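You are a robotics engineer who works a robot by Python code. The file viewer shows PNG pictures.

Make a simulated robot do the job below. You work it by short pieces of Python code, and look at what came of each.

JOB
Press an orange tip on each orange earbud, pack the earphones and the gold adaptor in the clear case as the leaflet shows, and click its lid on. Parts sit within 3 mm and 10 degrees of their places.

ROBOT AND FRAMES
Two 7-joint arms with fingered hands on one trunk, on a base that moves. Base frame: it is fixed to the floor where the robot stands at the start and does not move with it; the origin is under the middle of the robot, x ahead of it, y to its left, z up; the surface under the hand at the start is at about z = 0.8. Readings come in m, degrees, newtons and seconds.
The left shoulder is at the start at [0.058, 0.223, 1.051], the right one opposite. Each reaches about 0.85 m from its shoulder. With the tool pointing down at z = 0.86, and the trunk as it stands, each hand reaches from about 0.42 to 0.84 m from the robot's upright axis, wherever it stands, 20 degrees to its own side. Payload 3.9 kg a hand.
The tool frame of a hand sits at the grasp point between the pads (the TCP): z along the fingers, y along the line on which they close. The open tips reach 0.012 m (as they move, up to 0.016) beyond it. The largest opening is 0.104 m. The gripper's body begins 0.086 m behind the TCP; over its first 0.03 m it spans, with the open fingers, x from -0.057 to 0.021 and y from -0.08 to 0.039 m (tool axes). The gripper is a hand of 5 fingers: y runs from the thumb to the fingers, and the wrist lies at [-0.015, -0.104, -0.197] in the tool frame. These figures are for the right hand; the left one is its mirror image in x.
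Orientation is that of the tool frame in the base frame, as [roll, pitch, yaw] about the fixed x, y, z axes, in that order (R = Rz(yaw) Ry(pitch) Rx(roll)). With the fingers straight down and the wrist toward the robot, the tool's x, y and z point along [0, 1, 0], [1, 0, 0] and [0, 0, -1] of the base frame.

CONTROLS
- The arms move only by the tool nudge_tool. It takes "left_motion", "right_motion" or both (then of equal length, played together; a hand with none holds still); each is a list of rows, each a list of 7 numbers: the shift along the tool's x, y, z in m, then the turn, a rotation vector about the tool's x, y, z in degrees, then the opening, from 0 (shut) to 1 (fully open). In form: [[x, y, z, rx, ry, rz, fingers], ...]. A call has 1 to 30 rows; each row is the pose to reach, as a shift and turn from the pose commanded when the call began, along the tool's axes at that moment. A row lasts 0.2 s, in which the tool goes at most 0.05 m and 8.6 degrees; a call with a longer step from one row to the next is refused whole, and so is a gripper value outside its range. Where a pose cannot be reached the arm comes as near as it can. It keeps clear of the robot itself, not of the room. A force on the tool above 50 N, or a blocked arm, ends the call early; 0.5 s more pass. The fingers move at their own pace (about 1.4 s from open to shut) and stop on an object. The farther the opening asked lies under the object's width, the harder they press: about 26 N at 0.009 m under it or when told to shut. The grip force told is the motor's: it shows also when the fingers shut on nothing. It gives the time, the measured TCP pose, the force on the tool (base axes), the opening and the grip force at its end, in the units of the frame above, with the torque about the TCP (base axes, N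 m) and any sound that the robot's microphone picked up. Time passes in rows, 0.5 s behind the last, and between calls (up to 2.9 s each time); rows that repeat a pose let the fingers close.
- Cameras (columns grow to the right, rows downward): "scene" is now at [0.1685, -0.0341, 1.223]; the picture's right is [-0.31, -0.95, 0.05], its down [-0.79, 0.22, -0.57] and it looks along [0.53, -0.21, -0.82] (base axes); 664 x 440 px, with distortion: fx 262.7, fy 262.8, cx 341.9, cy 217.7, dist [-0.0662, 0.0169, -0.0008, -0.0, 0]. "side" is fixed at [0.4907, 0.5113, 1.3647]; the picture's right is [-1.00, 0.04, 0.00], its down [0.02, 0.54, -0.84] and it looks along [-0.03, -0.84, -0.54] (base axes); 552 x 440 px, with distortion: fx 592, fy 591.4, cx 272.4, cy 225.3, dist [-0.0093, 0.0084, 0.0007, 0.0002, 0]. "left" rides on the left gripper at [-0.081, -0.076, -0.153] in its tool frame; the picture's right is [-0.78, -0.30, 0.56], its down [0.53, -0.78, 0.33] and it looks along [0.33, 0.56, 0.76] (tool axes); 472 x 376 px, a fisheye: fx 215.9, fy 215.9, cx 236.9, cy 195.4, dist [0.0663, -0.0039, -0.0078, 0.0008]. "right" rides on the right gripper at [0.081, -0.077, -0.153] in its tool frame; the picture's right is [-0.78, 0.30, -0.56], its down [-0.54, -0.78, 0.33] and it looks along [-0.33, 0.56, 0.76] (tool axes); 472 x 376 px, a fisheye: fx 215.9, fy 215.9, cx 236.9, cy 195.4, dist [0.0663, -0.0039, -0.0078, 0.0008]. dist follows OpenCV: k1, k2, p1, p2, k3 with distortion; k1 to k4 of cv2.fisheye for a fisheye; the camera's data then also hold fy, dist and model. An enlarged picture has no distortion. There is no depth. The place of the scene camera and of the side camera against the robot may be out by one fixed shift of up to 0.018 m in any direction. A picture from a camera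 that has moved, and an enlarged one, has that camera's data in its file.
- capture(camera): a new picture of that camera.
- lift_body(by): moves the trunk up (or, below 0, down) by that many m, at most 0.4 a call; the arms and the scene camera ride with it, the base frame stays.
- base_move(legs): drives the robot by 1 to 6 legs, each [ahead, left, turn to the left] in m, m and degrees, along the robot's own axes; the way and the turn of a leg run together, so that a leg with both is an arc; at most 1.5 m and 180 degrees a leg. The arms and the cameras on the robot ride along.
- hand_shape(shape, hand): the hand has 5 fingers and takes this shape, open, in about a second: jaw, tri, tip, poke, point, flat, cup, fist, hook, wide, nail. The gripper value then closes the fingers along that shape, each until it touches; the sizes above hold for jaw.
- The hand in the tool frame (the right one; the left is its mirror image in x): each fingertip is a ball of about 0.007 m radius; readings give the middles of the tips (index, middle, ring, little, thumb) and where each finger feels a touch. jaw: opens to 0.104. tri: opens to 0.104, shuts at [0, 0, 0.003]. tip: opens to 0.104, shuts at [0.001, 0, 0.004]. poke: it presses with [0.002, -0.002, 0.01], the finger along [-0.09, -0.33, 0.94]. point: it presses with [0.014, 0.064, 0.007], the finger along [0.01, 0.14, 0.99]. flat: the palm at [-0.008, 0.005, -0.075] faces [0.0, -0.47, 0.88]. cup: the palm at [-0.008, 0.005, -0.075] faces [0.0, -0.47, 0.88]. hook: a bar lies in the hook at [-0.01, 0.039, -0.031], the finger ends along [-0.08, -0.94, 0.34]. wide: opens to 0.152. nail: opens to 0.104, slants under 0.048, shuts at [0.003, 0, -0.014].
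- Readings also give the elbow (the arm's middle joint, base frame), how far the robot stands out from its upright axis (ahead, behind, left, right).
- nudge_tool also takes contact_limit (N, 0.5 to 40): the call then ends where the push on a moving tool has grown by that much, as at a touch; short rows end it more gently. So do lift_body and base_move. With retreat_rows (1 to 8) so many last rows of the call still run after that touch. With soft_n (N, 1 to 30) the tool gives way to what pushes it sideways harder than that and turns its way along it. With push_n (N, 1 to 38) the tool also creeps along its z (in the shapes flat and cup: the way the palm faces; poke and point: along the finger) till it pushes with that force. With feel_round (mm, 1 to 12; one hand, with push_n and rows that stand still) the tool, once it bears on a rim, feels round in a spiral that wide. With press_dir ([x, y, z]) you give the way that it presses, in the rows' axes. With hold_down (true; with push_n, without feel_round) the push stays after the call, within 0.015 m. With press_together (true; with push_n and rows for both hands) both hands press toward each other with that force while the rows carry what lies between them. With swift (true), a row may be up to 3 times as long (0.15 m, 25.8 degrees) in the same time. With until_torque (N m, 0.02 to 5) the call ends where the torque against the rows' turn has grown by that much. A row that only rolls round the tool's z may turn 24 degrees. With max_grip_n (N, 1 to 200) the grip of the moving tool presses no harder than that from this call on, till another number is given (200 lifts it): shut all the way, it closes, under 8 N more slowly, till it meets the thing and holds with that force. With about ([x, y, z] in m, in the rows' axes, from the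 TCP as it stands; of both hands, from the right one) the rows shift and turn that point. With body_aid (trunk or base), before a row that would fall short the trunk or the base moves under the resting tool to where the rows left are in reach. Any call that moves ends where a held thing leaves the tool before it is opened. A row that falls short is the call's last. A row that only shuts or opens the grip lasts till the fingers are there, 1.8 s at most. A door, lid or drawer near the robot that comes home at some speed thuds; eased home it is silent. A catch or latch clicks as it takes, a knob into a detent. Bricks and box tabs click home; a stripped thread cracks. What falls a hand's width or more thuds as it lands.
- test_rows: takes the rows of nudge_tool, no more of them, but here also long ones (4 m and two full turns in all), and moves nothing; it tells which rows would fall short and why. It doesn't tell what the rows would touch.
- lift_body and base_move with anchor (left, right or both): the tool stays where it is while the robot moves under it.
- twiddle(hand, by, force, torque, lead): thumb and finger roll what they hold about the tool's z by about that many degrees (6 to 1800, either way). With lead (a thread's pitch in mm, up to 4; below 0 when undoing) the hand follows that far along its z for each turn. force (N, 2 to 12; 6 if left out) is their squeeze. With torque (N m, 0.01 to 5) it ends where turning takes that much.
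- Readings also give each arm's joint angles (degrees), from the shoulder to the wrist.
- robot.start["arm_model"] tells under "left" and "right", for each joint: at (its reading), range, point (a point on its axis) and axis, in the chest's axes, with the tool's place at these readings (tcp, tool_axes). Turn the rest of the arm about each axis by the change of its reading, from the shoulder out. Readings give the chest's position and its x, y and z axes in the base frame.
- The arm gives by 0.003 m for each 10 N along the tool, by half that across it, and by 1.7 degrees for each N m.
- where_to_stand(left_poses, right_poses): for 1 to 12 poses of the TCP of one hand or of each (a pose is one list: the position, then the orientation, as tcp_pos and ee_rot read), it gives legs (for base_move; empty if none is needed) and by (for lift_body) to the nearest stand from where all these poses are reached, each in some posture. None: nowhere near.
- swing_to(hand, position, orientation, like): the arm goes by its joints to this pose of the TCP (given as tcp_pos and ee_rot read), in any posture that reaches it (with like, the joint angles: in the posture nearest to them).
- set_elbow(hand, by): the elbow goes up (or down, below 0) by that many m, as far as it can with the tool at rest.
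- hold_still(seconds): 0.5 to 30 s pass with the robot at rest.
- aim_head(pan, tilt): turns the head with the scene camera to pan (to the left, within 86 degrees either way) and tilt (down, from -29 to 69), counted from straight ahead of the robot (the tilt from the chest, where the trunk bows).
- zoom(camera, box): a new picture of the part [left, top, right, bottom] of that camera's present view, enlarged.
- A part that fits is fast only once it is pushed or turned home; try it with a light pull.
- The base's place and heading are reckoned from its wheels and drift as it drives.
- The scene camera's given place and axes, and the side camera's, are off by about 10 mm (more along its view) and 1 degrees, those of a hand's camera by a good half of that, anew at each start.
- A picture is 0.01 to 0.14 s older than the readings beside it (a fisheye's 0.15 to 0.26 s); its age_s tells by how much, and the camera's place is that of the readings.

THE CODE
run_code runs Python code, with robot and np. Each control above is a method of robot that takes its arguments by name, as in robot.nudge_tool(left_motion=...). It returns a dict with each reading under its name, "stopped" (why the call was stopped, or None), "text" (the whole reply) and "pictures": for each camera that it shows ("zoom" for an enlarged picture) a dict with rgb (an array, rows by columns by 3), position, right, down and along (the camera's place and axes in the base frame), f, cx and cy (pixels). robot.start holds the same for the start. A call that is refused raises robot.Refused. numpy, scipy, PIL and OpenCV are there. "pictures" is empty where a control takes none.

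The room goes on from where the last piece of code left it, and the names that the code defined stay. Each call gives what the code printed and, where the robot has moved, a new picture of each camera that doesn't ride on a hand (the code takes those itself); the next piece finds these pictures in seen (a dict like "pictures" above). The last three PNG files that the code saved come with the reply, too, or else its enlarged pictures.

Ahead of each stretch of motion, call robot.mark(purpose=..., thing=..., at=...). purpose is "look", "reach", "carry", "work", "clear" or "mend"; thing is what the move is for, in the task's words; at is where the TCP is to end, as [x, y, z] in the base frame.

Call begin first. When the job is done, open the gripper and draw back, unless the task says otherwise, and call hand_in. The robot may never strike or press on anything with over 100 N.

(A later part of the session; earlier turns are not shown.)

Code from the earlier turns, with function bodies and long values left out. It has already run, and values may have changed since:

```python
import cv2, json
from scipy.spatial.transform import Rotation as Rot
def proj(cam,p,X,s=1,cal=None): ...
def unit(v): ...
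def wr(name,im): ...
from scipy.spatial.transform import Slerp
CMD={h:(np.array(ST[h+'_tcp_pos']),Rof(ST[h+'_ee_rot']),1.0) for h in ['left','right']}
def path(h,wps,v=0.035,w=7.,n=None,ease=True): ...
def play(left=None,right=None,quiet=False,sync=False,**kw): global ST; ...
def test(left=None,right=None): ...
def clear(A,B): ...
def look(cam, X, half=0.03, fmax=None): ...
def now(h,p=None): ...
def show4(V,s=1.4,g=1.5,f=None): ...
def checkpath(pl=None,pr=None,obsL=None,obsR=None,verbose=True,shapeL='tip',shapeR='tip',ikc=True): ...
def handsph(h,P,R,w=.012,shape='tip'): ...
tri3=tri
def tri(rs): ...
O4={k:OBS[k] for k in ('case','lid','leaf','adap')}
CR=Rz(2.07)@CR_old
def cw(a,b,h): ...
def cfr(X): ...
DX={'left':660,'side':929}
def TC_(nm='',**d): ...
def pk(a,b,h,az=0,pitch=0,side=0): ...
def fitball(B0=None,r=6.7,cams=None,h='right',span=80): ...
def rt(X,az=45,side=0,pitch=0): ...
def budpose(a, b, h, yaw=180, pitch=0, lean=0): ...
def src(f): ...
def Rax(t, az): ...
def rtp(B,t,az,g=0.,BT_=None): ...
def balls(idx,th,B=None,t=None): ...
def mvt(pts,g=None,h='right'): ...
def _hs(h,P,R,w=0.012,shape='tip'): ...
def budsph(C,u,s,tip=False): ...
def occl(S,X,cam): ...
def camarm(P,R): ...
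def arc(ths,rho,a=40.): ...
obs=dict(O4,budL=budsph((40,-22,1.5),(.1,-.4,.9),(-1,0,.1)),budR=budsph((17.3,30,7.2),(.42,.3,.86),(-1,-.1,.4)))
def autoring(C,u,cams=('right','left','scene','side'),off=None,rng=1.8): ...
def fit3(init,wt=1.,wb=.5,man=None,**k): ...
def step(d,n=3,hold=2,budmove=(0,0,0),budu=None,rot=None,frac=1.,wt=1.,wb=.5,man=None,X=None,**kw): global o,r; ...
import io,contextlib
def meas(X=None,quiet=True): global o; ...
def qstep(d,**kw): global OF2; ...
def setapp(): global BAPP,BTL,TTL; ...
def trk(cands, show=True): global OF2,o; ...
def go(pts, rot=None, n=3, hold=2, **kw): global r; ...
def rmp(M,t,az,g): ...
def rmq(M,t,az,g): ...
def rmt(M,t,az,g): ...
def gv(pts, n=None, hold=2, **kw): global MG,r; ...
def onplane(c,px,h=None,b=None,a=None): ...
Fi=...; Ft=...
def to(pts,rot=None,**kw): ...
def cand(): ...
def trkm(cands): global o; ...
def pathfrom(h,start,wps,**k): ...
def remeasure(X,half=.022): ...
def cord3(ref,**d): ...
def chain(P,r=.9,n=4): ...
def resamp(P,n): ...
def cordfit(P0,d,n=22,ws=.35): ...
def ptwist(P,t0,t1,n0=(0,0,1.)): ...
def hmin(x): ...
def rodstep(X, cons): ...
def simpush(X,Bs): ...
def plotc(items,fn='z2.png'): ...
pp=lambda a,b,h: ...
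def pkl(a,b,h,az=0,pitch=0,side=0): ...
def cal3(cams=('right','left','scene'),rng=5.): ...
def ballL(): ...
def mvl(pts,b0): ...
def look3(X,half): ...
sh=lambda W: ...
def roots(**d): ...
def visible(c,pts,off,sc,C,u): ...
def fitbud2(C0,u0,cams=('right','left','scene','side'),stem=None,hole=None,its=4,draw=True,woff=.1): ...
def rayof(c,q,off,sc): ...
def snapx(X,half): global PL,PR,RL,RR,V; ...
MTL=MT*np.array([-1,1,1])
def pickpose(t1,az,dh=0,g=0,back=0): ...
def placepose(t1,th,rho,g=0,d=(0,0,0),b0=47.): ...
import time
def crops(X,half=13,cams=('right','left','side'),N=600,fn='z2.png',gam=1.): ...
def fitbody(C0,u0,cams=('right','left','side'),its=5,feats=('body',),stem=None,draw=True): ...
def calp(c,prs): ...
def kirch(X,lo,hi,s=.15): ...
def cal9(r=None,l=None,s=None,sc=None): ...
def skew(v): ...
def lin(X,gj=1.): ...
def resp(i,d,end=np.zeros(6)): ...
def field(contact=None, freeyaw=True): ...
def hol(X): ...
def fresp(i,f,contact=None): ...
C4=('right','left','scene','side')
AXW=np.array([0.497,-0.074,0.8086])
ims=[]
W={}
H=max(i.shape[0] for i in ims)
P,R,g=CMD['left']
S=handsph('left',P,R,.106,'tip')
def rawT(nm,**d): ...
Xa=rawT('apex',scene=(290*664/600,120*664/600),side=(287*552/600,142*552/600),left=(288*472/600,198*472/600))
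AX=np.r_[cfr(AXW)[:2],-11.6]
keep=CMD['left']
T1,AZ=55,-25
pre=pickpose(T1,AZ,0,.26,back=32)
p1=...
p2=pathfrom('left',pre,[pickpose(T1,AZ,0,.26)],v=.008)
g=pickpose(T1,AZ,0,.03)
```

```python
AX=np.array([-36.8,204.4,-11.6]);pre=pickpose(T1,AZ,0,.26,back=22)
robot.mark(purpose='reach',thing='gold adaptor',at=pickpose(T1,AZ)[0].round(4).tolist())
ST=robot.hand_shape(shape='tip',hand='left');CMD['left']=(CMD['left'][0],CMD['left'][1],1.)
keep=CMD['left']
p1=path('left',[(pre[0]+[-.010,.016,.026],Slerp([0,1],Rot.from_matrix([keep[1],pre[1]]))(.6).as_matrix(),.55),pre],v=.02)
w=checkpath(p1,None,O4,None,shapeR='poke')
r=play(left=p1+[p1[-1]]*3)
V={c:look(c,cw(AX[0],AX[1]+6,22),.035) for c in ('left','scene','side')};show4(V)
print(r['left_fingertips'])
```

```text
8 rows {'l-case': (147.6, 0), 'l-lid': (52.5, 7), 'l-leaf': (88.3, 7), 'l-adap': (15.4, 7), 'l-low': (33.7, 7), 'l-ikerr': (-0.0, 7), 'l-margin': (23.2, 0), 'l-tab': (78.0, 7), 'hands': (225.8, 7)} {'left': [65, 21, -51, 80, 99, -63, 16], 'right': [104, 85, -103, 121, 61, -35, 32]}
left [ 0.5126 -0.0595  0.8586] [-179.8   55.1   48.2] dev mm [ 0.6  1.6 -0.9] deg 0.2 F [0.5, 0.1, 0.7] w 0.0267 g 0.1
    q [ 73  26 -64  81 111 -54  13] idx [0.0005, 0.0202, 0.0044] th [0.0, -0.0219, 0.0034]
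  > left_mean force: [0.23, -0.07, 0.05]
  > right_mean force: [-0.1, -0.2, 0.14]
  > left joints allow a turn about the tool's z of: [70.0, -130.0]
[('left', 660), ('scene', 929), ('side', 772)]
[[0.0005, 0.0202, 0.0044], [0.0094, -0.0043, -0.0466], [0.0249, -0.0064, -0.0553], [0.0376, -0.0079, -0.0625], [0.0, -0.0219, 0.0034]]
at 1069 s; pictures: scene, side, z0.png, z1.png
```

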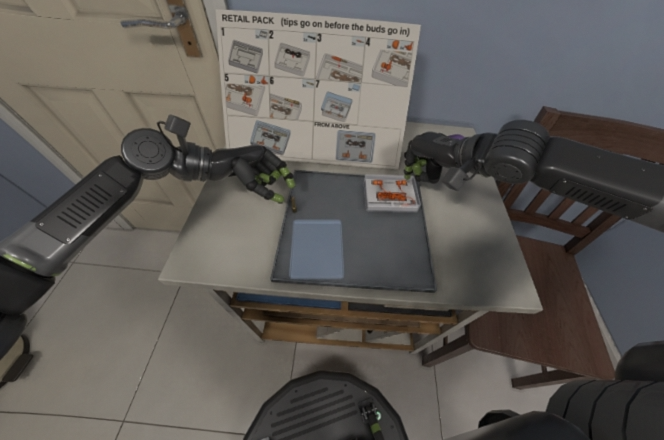

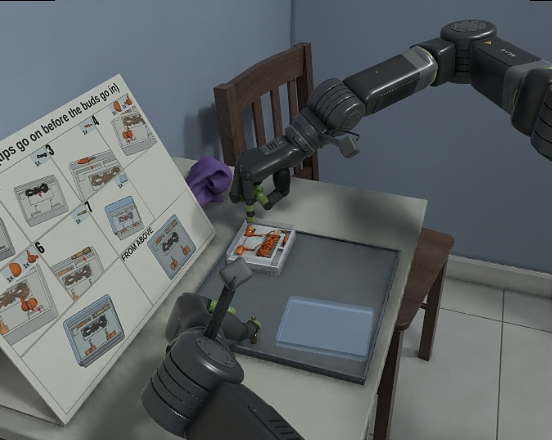

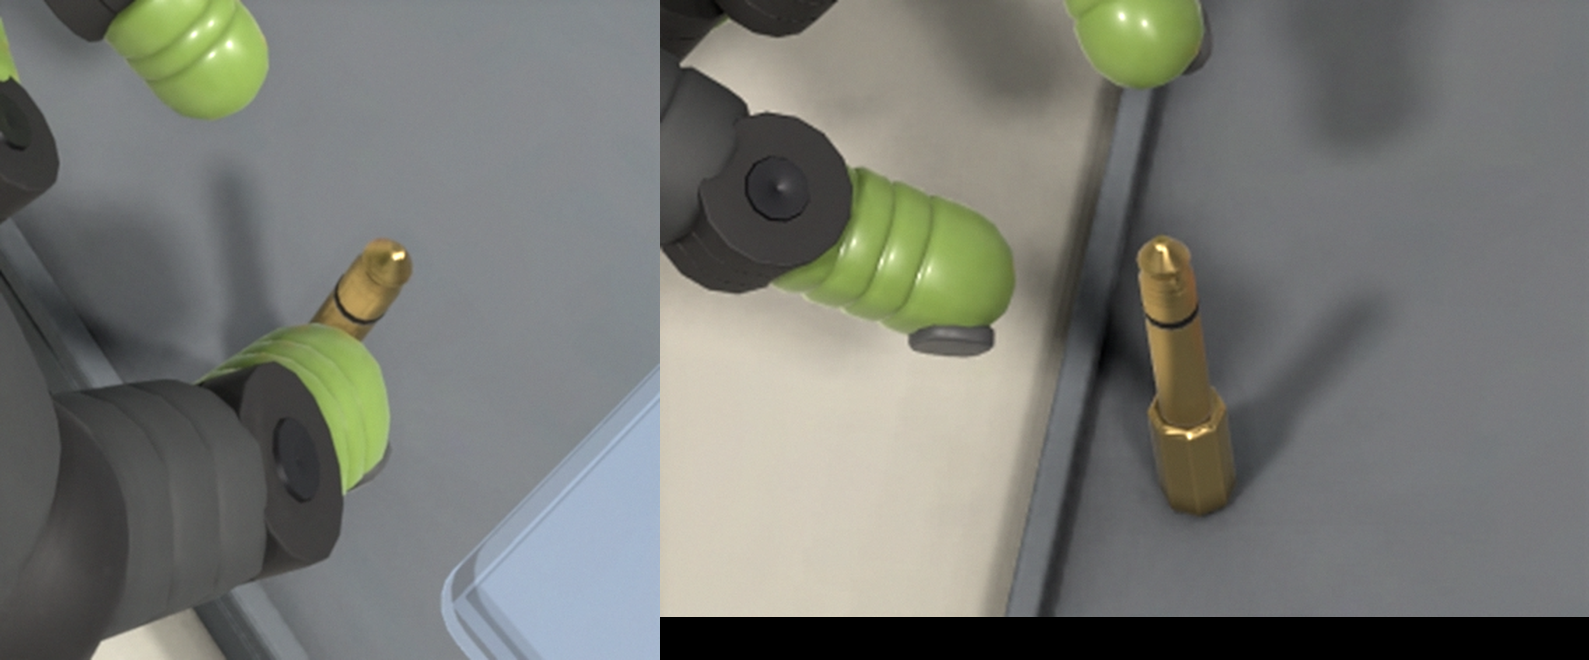

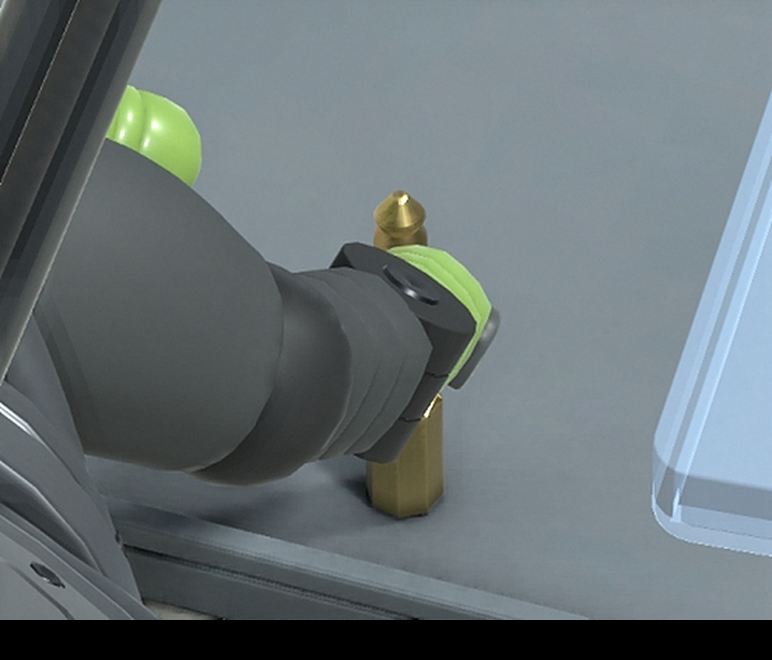

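```python
P,R=now('left');ft=np.array(ST['left_fingertips']);FI,FT=P+R@ft[0],P+R@ft[4]
def tr(**d): X,e=tri(d);print(cfr(X),e);return X
Ap=tr(left=(400,249),scene=(501,243),side=(400,194))
Fi=tr(left=(212,65),scene=(481,30),side=(150,146));print('kin',cfr(FI))
Ft=tr(left=(322,398),scene=(293,268),side=(432,312));print('kin',cfr(FT))
def ov(im,c,p,s):
    for X,col in ((FI,(255,0,0)),(FT,(255,0,0)),(Fi,(0,0,255)),(Ft,(0,0,255))):
        uv=proj(c,p,X[None],s)[0];rr=.0067*p['f']*s/np.linalg.norm(X-p['position']);cv2.circle(im,tuple(np.round(uv).astype(int).tolist()),int(rr),col,1,cv2.LINE_AA)
    uv=proj(c,p,np.array([Ap,Ap-[0,0,.0465]]),s);cv2.line(im,*[tuple(np.round(q).astype(int).tolist()) for q in uv],(0,255,255),1,cv2.LINE_AA)
show4(V,f=ov)
```

```text
Traceback (most recent call last):
  File "code805", line 3, in <module>
    Ap=tr(left=(400,249),scene=(501,243),side=(400,194))
  File "code805", line 2, in tr
    def tr(**d): X,e=tri(d);print(cfr(X),e);return X
                     ~~~^^^
  File "code245", line 3, in tri
    A=sum(np.eye(3)-np.outer(d,d) for o,d in rs);b=sum((np.eye(3)-np.outer(d,d))@o for o,d in rs);X=np.linalg.solve(A,b)
  File "code245", line 3, in <genexpr>
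    A=sum(np.eye(3)-np.outer(d,d) for o,d in rs);b=sum((np.eye(3)-np.outer(d,d))@o for o,d in rs);X=np.linalg.solve(A,b)
                                      ^^^
ValueError: too many values to unpack (expected 2)
at 1069 s; pictures: none, as the robot has not moved
```

```python
def tr(**d): X,e=tri3(d);print(cfr(X),e);return X
Ap=tr(left=(400,249),scene=(501,243),side=(400,194))
Fi=tr(left=(212,65),scene=(481,30),side=(150,146));print('kin',cfr(FI))
Ft=tr(left=(322,398),scene=(293,268),side=(432,312));print('kin',cfr(FT))
def ov(im,c,p,s):
    for X,col in ((FI,(255,0,0)),(FT,(255,0,0)),(Fi,(0,0,255)),(Ft,(0,0,255))):
        uv=proj(c,p,X[None],s)[0];rr=.0067*p['f']*s/np.linalg.norm(X-p['position']);cv2.circle(im,tuple(np.round(uv).astype(int).tolist()),int(rr),col,1,cv2.LINE_AA)
    uv=proj(c,p,np.array([Ap,Ap-[0,0,.0465]]),s);cv2.line(im,*[tuple(np.round(q).astype(int).tolist()) for q in uv],(0,255,255),1,cv2.LINE_AA)
show4(V,f=ov)
```

```text
[-37.5 205.6  34.7] [ 0.3 -0.6 -0.2  0.1  0.1  0.5]
[ -9.6 210.4  38.8] [ 0.7 -1.5 -0.6  0.6  0.1  0.9]
kin [ -8.1 211.1  36.9]
[-46.2 227.1  39. ] [ 0.9  0.2 -0.3  0.7 -1.4 -0.2]
kin [-46.1 229.3  37.9]
[('left', 660), ('scene', 929), ('side', 772)]
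at 1069 s; pictures: z0.png, z1.png
```

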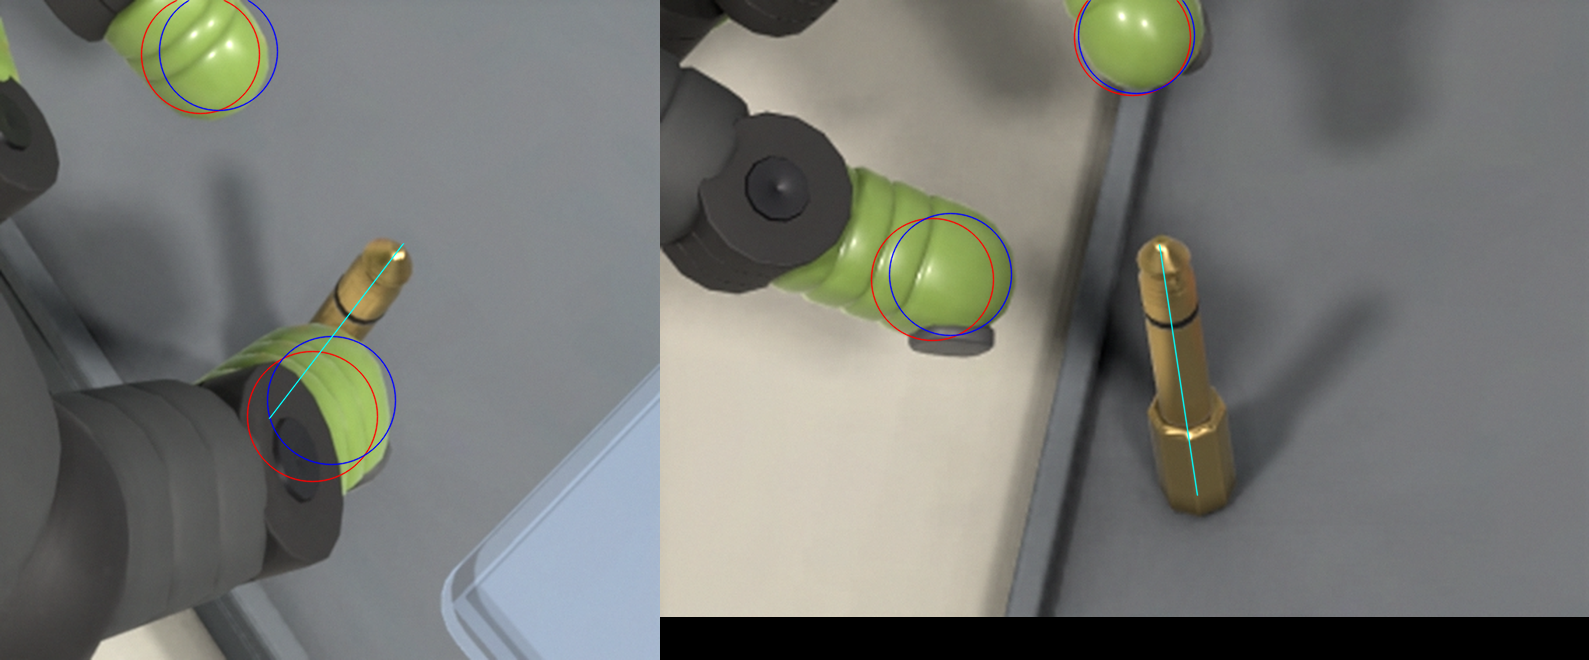

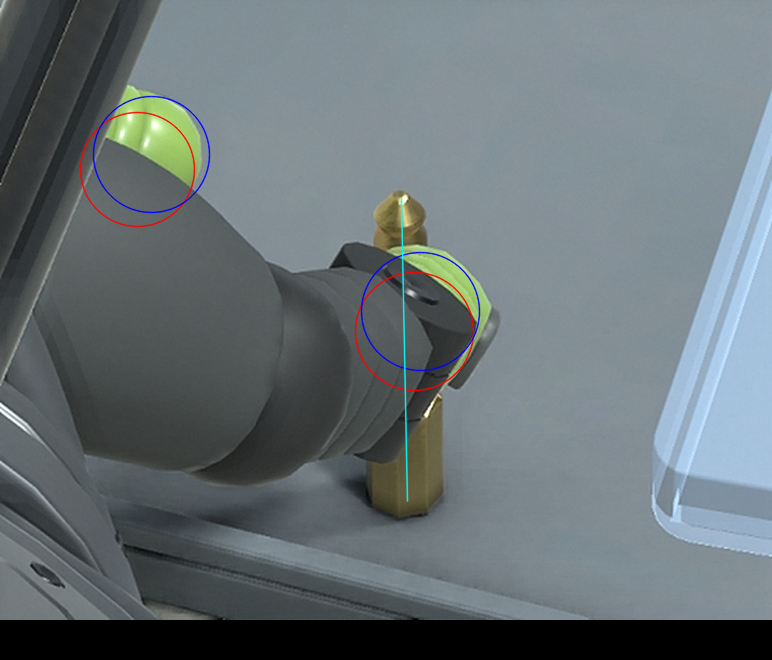

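```python
mid=(ft[0]+ft[4])/2;Ms=(Fi+Ft)/2+R@(MTL-mid);tgt=Ap-[0,0,.0105];d=tgt-Ms;print(d*1e3,(d@R)*1e3)
Pc,Rc,g=CMD['left']
p=path('left',[(Pc+d,Rc,.14)],n=5)
r=play(left=p+[p[-1]]*3)
V={c:look(c,cw(AX[0],AX[1]+2,22),.025) for c in ('left','scene','side')}
P,R=now('left');ft=np.array(ST['left_fingertips']);FI,FT=P+R@ft[0],P+R@ft[4];Fi,Ft=FI+CR@np.array([-.8,-1.4,1.5])*1e-3,FT+CR@np.array([-.8,-1.4,1.5])*1e-3
show4(V,f=ov);print(cfr(Fi),cfr(Ft),((tgt-(Fi+Ft)/2)@R*1e3).round(1))
```

```text
[-12.7232 -11.4539 -14.9797] [ 2.5099 -1.8166 22.5358]
left [ 0.5009 -0.0728  0.8442] [-179.8   55.1   48.2] dev mm [ 1.6 -0.3 -0.3] deg 0.2 F [-1.4, 0.1, 0.5] w 0.0123 g 0.1
    q [ 71  25 -65  83 109 -51  14] idx [-0.0002, 0.0137, 0.0047] th [-0.0007, -0.0155, 0.0029]
  > left_mean force: [0.09, -0.15, -0.23]
  > right_mean force: [-0.04, -0.03, -0.08]
  > left joints allow a turn about the tool's z of: [80.0, -140.0]
[('left', 660), ('scene', 929), ('side', 772)]
[-23.3 195.8  24. ] [-49.2 209.2  25.5] [ 1.8 -2.4 -1.5]
at 1071 s; pictures: scene, side, z0.png, z1.png
```

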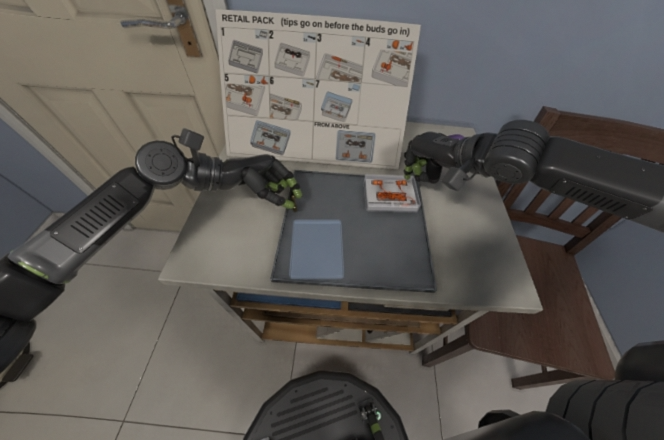

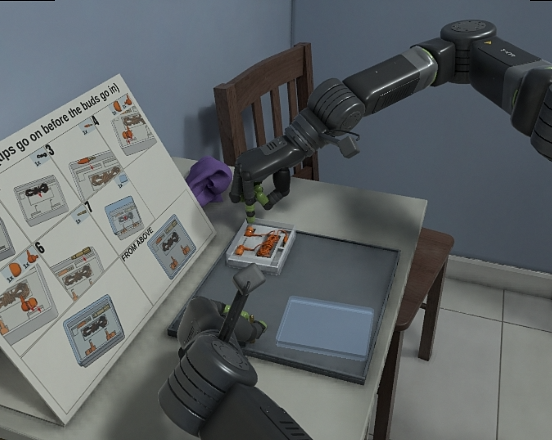

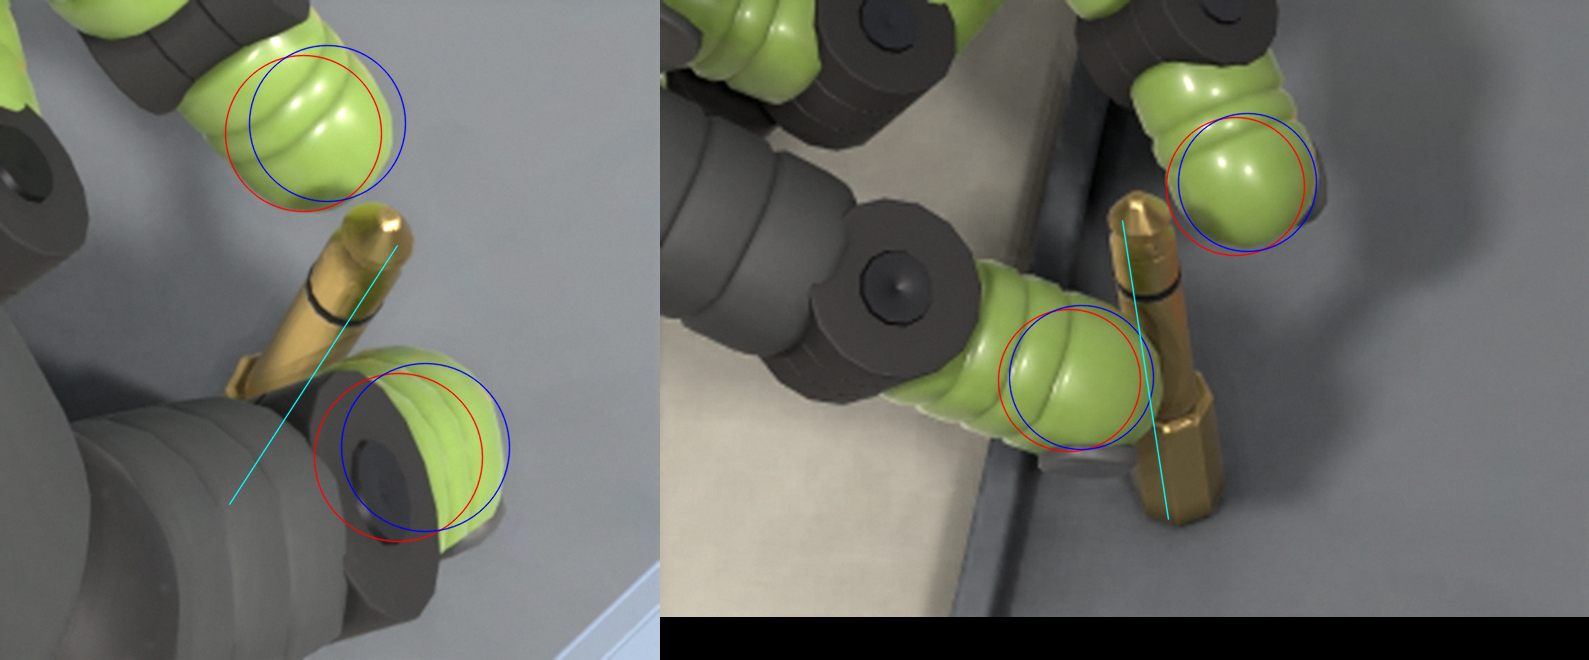

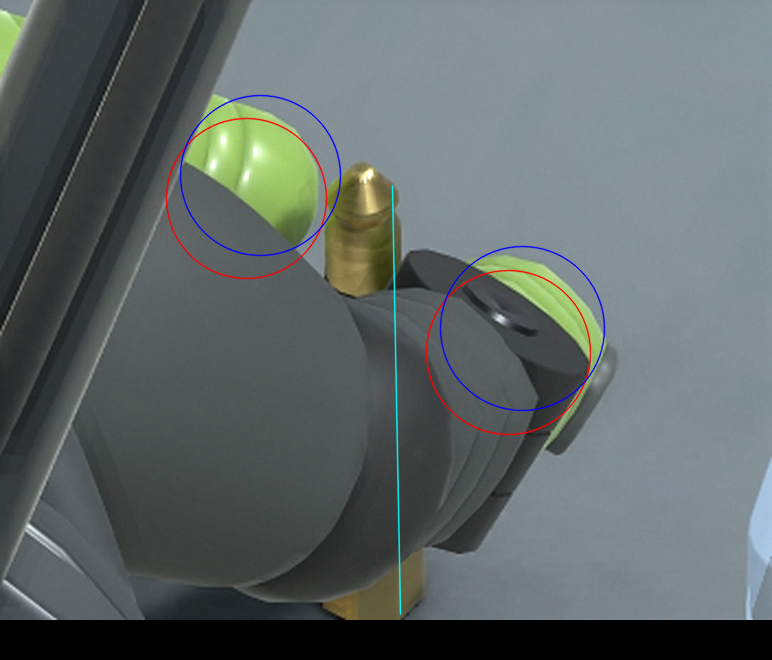

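```python
Ap=tr(left=(391,219),scene=(477,197),side=(364,167))
Fi=tr(left=(312,130),scene=(584,178),side=(240,178));print('kin',cfr(FI))
Ft=tr(left=(418,432),scene=(427,370),side=(522,335));print('kin',cfr(FT))
Bs=tr(scene=(1182-660,492),side=(374,596))
tgt=Ap-[0,0,.0105];mid=(ft[0]+ft[4])/2;Ms=(Fi+Ft)/2
yh=R[:,1];xh=np.cross([0,0,1],yh);print('target - mid along closing, across, up',[round(float((tgt-Ms)@v*1e3),1) for v in (yh,xh,np.array([0,0,1.]))],'MTL-mid',[round(float((R@(MTL-mid))@v*1e3),1) for v in (yh,xh,np.array([0,0,1.]))],'line dir',(Fi-Ft)@R*1e3)
show4(V,f=ov)
```

```text
[-35.2 204.5  35. ] [-0.2 -0.5 -0.1  0.2  0.3  0.1]
[-22.2 196.4  23.4] [-0.1 -0.7 -0.1  0.1  0.5  0.5]
kin [-22.5 197.2  22.5]
[-48.4 208.8  25. ] [ 0.1  0.5  0.   0.4 -0.7 -0.6]
kin [-48.4 210.6  24. ]
[-34.8 204.4 -11.4] [-0.1  0.3 -0.2 -0.2]
target - mid along closing, across, up [-0.7, 1.8, 0.3] MTL-mid [-1.3, 1.3, -0.4] line dir [ 1.1907 28.9735  1.0573]
[('left', 660), ('scene', 929), ('side', 772)]
at 1071 s; pictures: z0.png, z1.png
```

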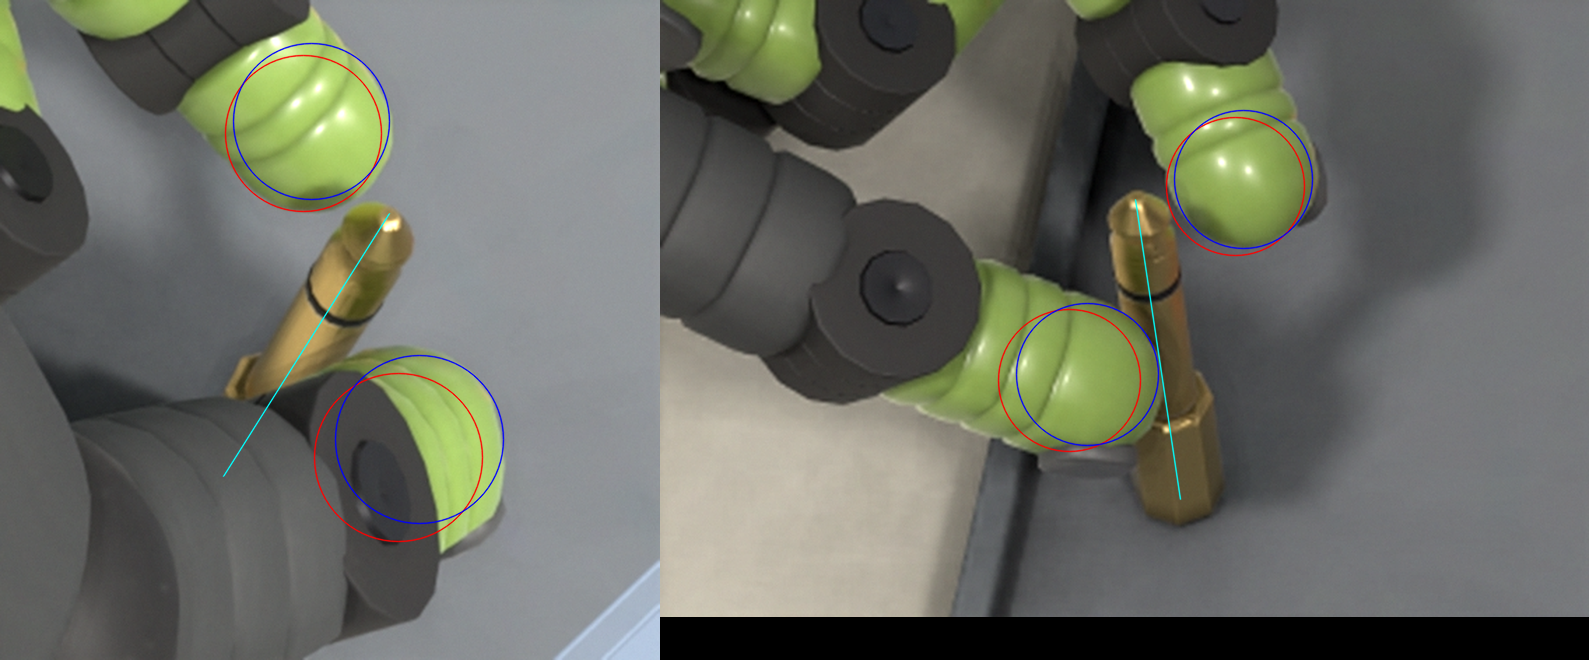

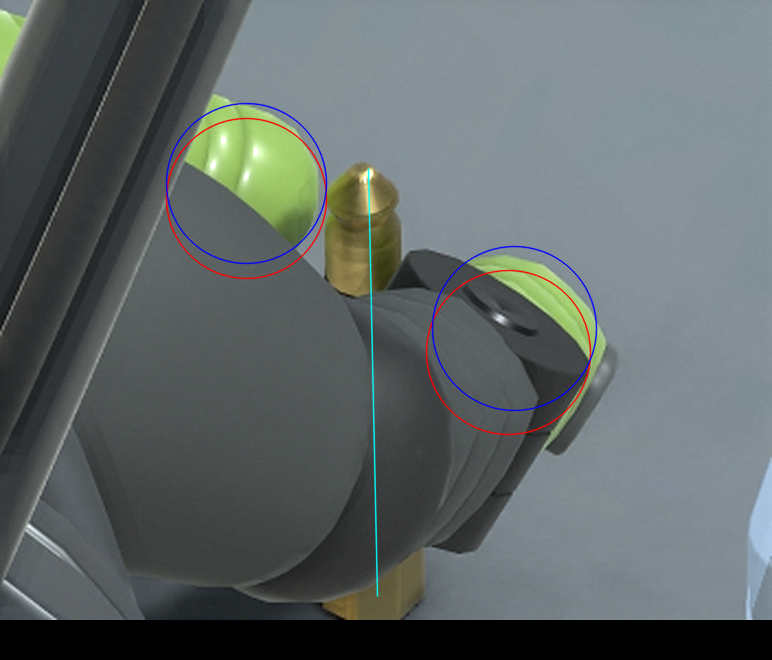

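```python
Pc,Rc,g=CMD['left']
r=play(left=[(Pc+xh*.0003,Rc,0.)]+[(Pc+xh*.0003,Rc,0.)]*7,max_grip_n=3.5)
V={c:look(c,cw(-35,204.5,18),.028) for c in ('left','scene','side')};show4(V)
print(r['left_fingertips'])
```

```text
left [ 0.5014 -0.0714  0.8442] [-179.8   55.1   48.2] dev mm [ 1.9  0.9 -0.3] deg 0.2 F [0.6, -0.2, 1.8] w 0.0 g 4.0
    q [ 71  25 -65  83 109 -52  14] idx [-0.0018, 0.0054, 0.0041] th [0.0007, -0.0115, 0.0032]
  > left_mean force: [0.15, -0.2, 1.21]
  > left_touch: [[-0.0004, -0.0005, 0.0037], -, -, -, [-0.0011, -0.0065, 0.0039]]
  > right_mean force: [-0.23, 0.1, 0.19]
  > left joints allow a turn about the tool's z of: [80.0, -140.0]
[('left', 660), ('scene', 929), ('side', 772)]
[[-0.0018, 0.0054, 0.0041], [0.0093, -0.0037, -0.0536], [0.0233, -0.0058, -0.0613], [0.0359, -0.0069, -0.0675], [0.0007, -0.0115, 0.0032]]
at 1074 s; pictures: scene, side, z0.png, z1.png
```

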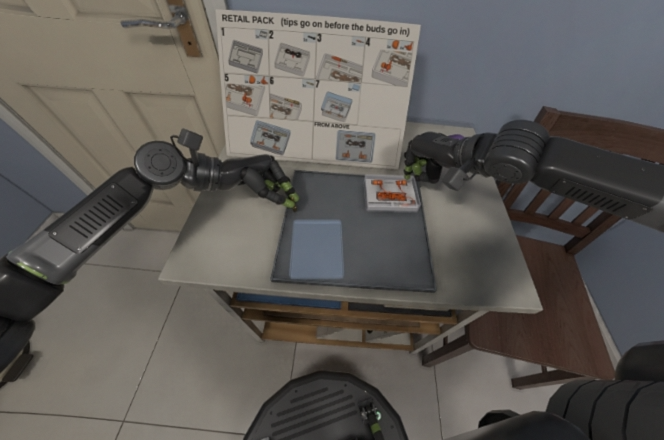

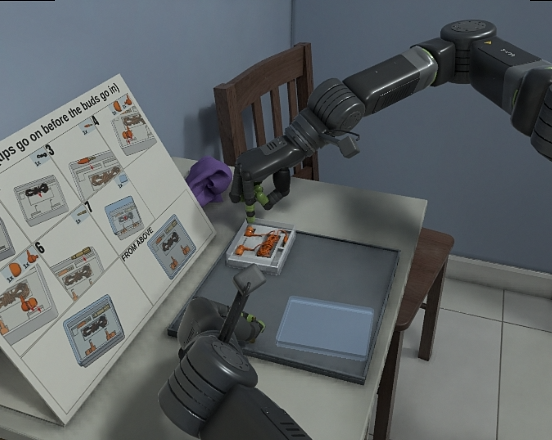

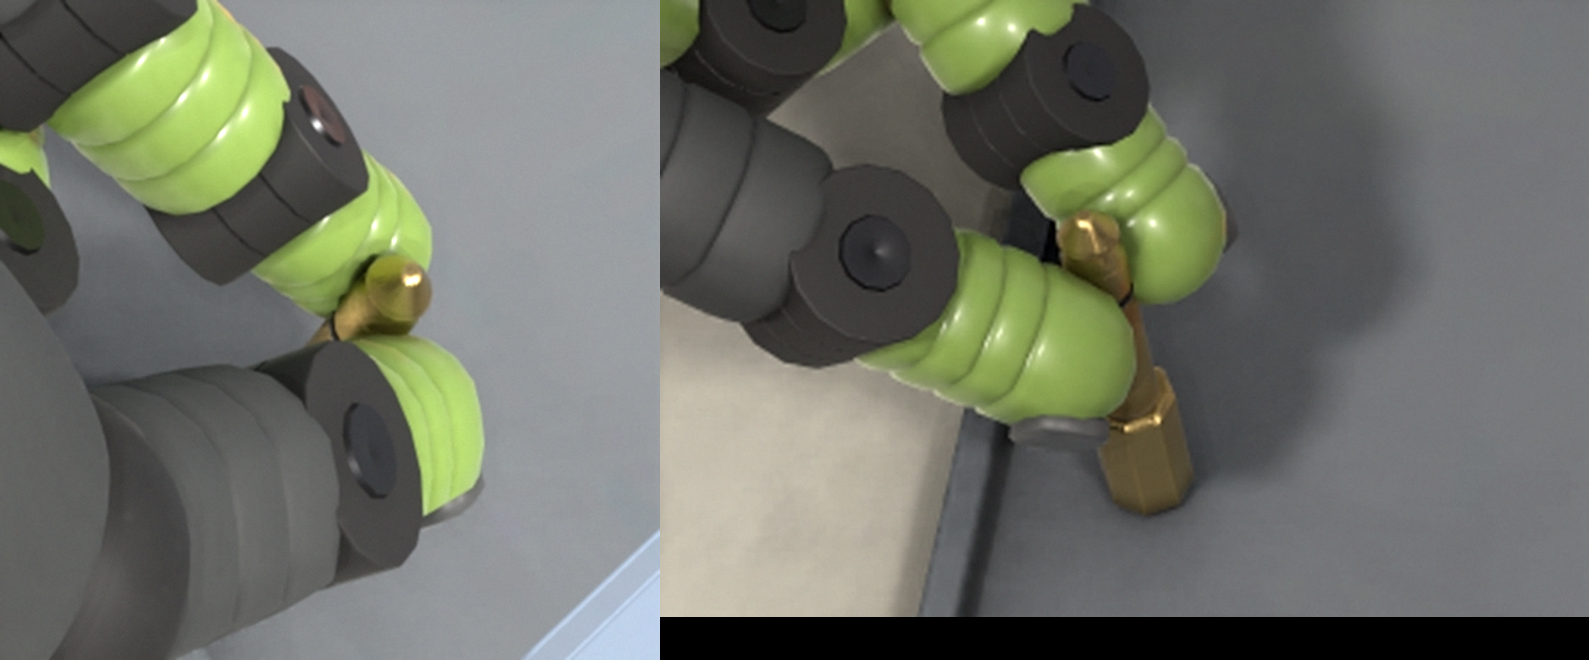

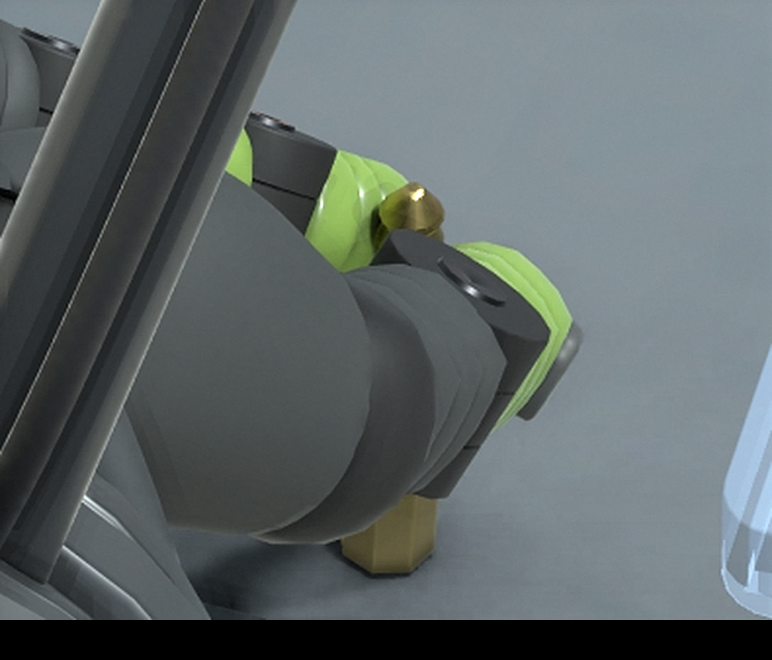

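```python
MT2=np.array([-.0007,-.0035,.0038])
g=CMD['left'];pl_=placepose(T1,42,-8,0.);up=placepose(T1,46,-8,0.,d=(0,8,28))
Rm=Slerp([0,1],Rot.from_matrix([g[1],up[1]]))(.8).as_matrix()
wp=[(g[0]+[0,-.001,.012],g[1],0.),(cw(-28,150,46)-Slerp([0,1],Rot.from_matrix([g[1],up[1]]))(.4).as_matrix()@MT2,Slerp([0,1],Rot.from_matrix([g[1],up[1]]))(.4).as_matrix(),0.),(cw(-23,80,50)-Rm@MT2,Rm,0.)]
pl=path('left',wp,v=.014,w=4.5)
rv=pk(-5,-62,48,az=42,pitch=14)
pr=path('right',[pk(30,-45,34,az=37,pitch=14),rv],n=len(pl))
checkpath(pl,pr,{k:O4[k] for k in ('case','lid','leaf')},{k:O4[k] for k in ('case','leaf')},shapeR='poke')
print('final hands',clear(handsph('left',pl_[0],pl_[1],.012,'tip'),handsph('right',rv[0],rv[1],shape='poke')))
Rg=g[1];axT=Rg.T@np.array([0,0,1.])
print('adaptor base h along path',[round(cfr(P_+R_@(MT2-axT*.036))[2]) for P_,R_,_ in pl],[round(cfr(P_+R_@(MT2-axT*.036))[1]) for P_,R_,_ in pl])
test(left=pl+pathfrom('left',pl[-1],[up,pl_],v=.02),right=pr)
```

```text
12 rows {'l-case': (35.8, 11), 'l-lid': (39.5, 0), 'l-leaf': (92.6, 0), 'l-low': (29.9, 0), 'l-ikerr': (-0.0, 11), 'l-margin': (24.6, 11), 'l-tab': (82.0, 0), 'r-case': (11.4, 0), 'r-leaf': (50.3, 0), 'r-low': (29.5, 0), 'r-ikerr': (-0.0, 11), 'r-margin': (18.8, 11), 'r-tab': (166.0, 0), 'hands': (115.3, 11)} {'left': [98, 2, -86, 86, 69, -63, 69], 'right': [71, 96, -66, 125, 82, -34, 9]}
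final hands (np.float64(25.4), 74, 69)
adaptor base h along path [-2, 2, 5, 8, 10, 12, 14, 15, 17, 18, 20, 21] [205, 203, 196, 185, 172, 161, 151, 140, 130, 120, 110, 101]
every row is in reach
left fingertips at the last pose, as now bent (base frame): [[0.465, -0.257, 0.84], [0.469, -0.239, 0.896], [0.474, -0.224, 0.902], [0.478, -0.212, 0.906], [0.451, -0.249, 0.841]]
right fingertips at the last pose, as now bent (base frame): [[0.45, -0.337, 0.867], [0.44, -0.354, 0.915], [0.442, -0.371, 0.922], [0.444, -0.383, 0.928], [0.435, -0.34, 0.909]]
at 1074 s; pictures: scene, side
```

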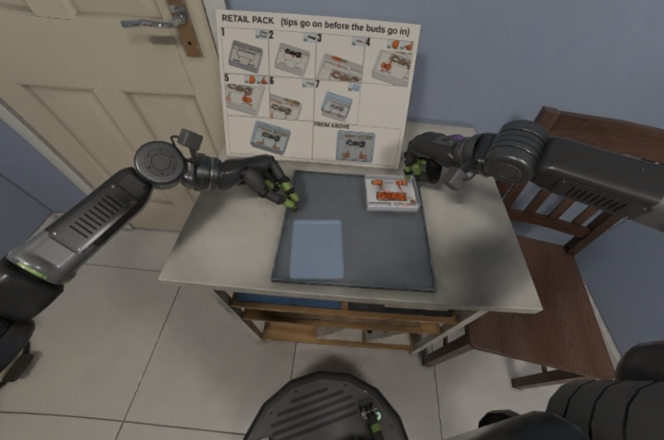

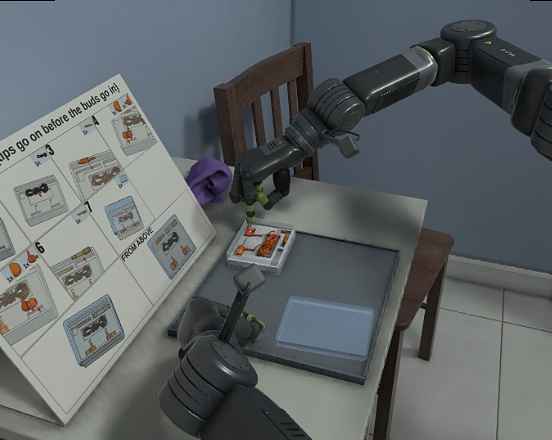

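```python
robot.mark(purpose='carry',thing='gold adaptor, to its slot',at=pl_[0].round(4).tolist())
pl2=[(g[0]+[0,-.0003,.004],g[1],0.)]+pl;pr2=[CMD['right']]+pr
r=play(left=pl2+[pl2[-1]]*2,right=pr2+[pr2[-1]]*2)
P,R=now('left');Xc=P+R@(MT2-axT*.013)
snapx(Xc,.032);print(cfr(Xc))
```

```text
left [ 0.4796 -0.1969  0.8722] [-174.    20.    65.2] dev mm [ 1.5  0.6 -1. ] deg 0.1 F [0.1, -0.1, -0.3] w 0.0 g 3.5
    q [ 98   2 -87  86  69 -62  69] idx [-0.0005, 0.0054, 0.0047] th [0.0007, -0.0115, 0.0032]
right [ 0.4498 -0.34    0.871 ] [165.8  -0.2 114.8] dev mm [ 0.3 -0.  -0. ] deg 0.4 F [0.3, 0.0, 0.5] w 0.0 g 0.0
    q [106  95 -99 126  81 -38  10] idx [0.0018, 0.0013, 0.0026] th [0.0062, -0.0026, -0.041]
  > left_mean force: [0.32, -0.18, -0.1]
  > left_touch: [[-0.0005, -0.0003, 0.0041], -, -, -, [-0.0015, -0.0057, 0.0035]]
  > right_mean force: [0.06, 0.29, 0.12]
  > left joints allow a turn about the tool's z of: [110.0, -70.0]
  > right joints allow a turn about the tool's z of: [140.0, -190.0]
[('right', 660), ('left', 660), ('scene', 929), ('side', 772)]
[-20.3  88.2  37.8]
at 1077 s; pictures: scene, side, z0.png, z1.png
```

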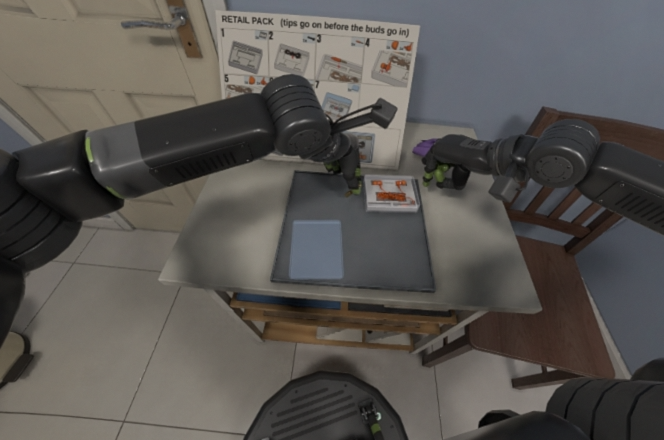

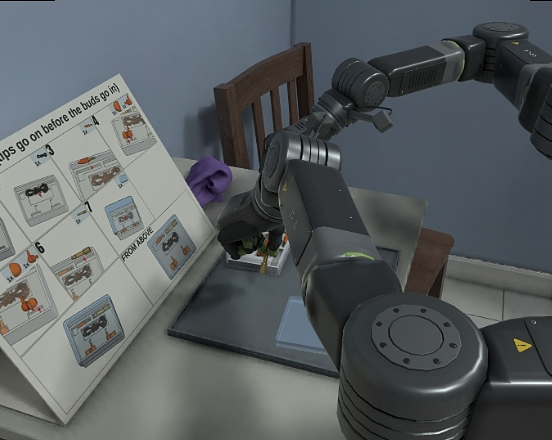

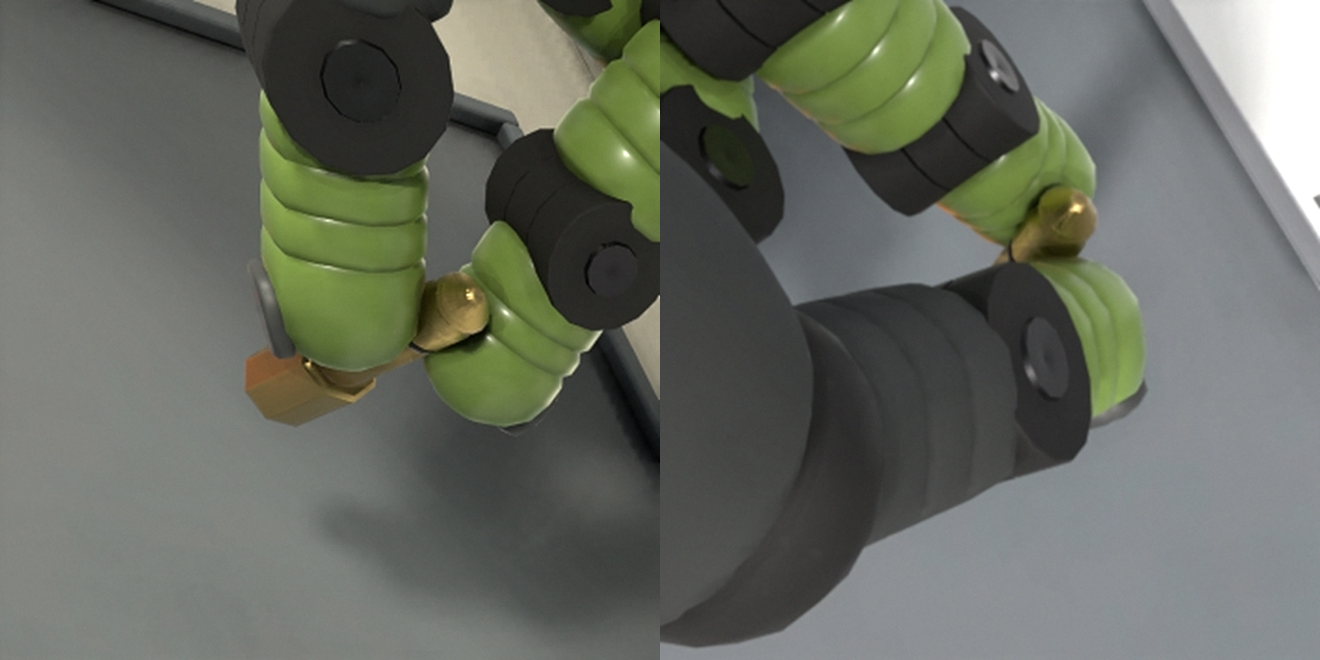

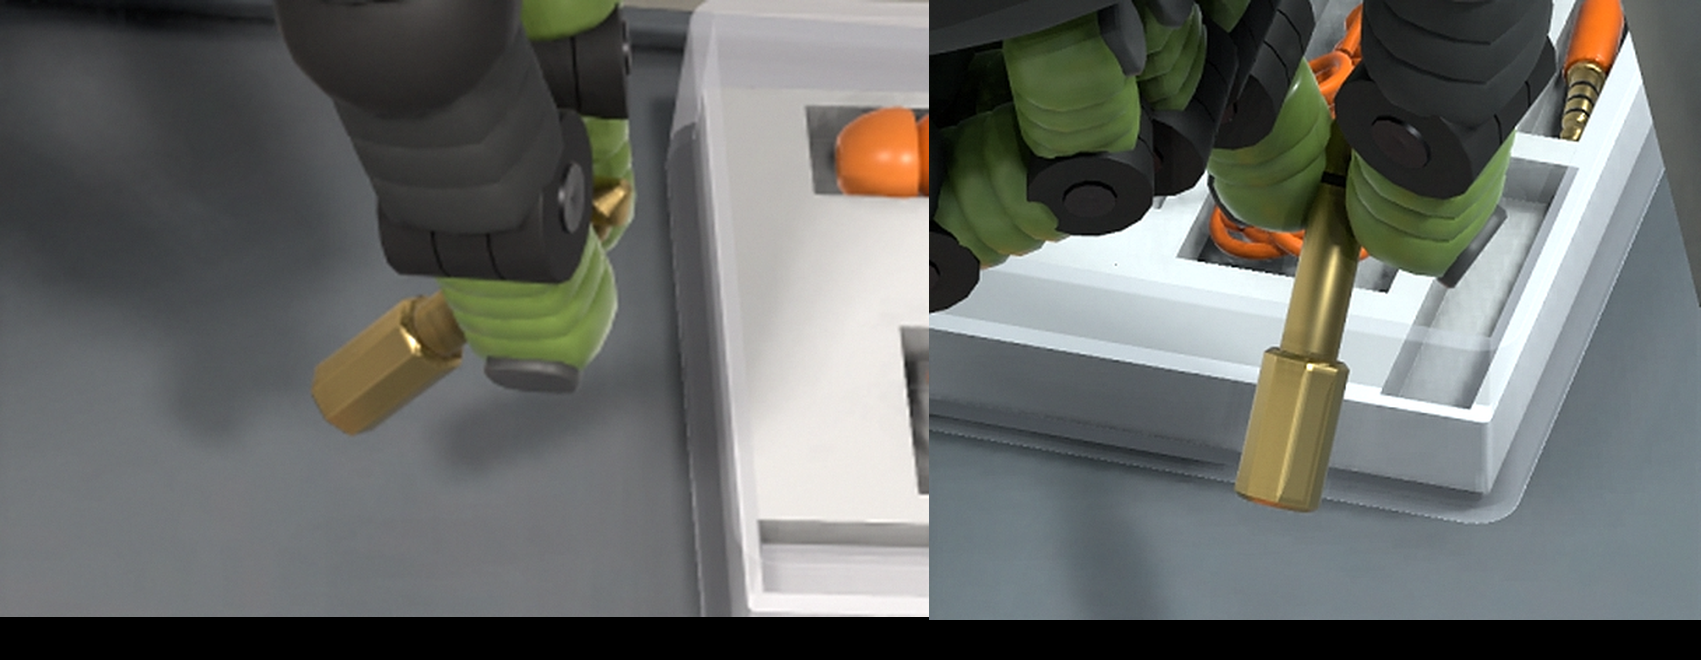

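```python
VA=dict(V)
with contextlib.redirect_stdout(io.StringIO()): snapx(cw(5,10,0),.05)
cal3(('right','scene','side','left'),rng=4.);VC=dict(V);V=VA
Ap=TC_('apex',right=(471,293),scene=(629,187))
Bs=TC_('base',right=(268,386),scene=(334,405),side=(1276,500))
Bt=TC_('barrel top',right=(338,371),scene=(433,328),side=(1307,360))
u=unit(Ap-Bs);print('len',np.linalg.norm(Ap-Bs),np.linalg.norm(Bt-Bs),'dir',u@CR,unit(Bt-Bs)@CR,'planned',(R@axT)@CR)
print('pinch kin',cfr(P+R@MT2),'pinch on axis',cfr(Bs+u*((P+R@MT2-Bs)@u)),(P+R@MT2-Bs)@u)
```

```text
offsets right [-0.6 -2.8] (73) | scene [-1.4  0. ] (87) | side [-0.4  0.4] (36) | left [-2.   1.2] (74)
apex [-22.1  72.4  58.3] [ 0.2 -0.1 -0.   0.3]
base [-19.   99.   20.4] [ 0.5 -0.6  0.6  0.3  0.1  0.6]
barrel top [-19.1  89.3  32.3] [ 0.3 -0.6  0.6  0.9 -0.5  0.2]
len 0.046375747206870904 0.015317910635739498 dir [-0.0651 -0.574   0.8163] [-0.0062 -0.6303  0.7764] planned [-0.0192 -0.5783  0.8156]
pinch kin [-20.5  80.7  48.4] pinch on axis [-21.2  79.8  47.7] 0.03341507716537891
at 1077 s; pictures: z0.png, z1.png
```

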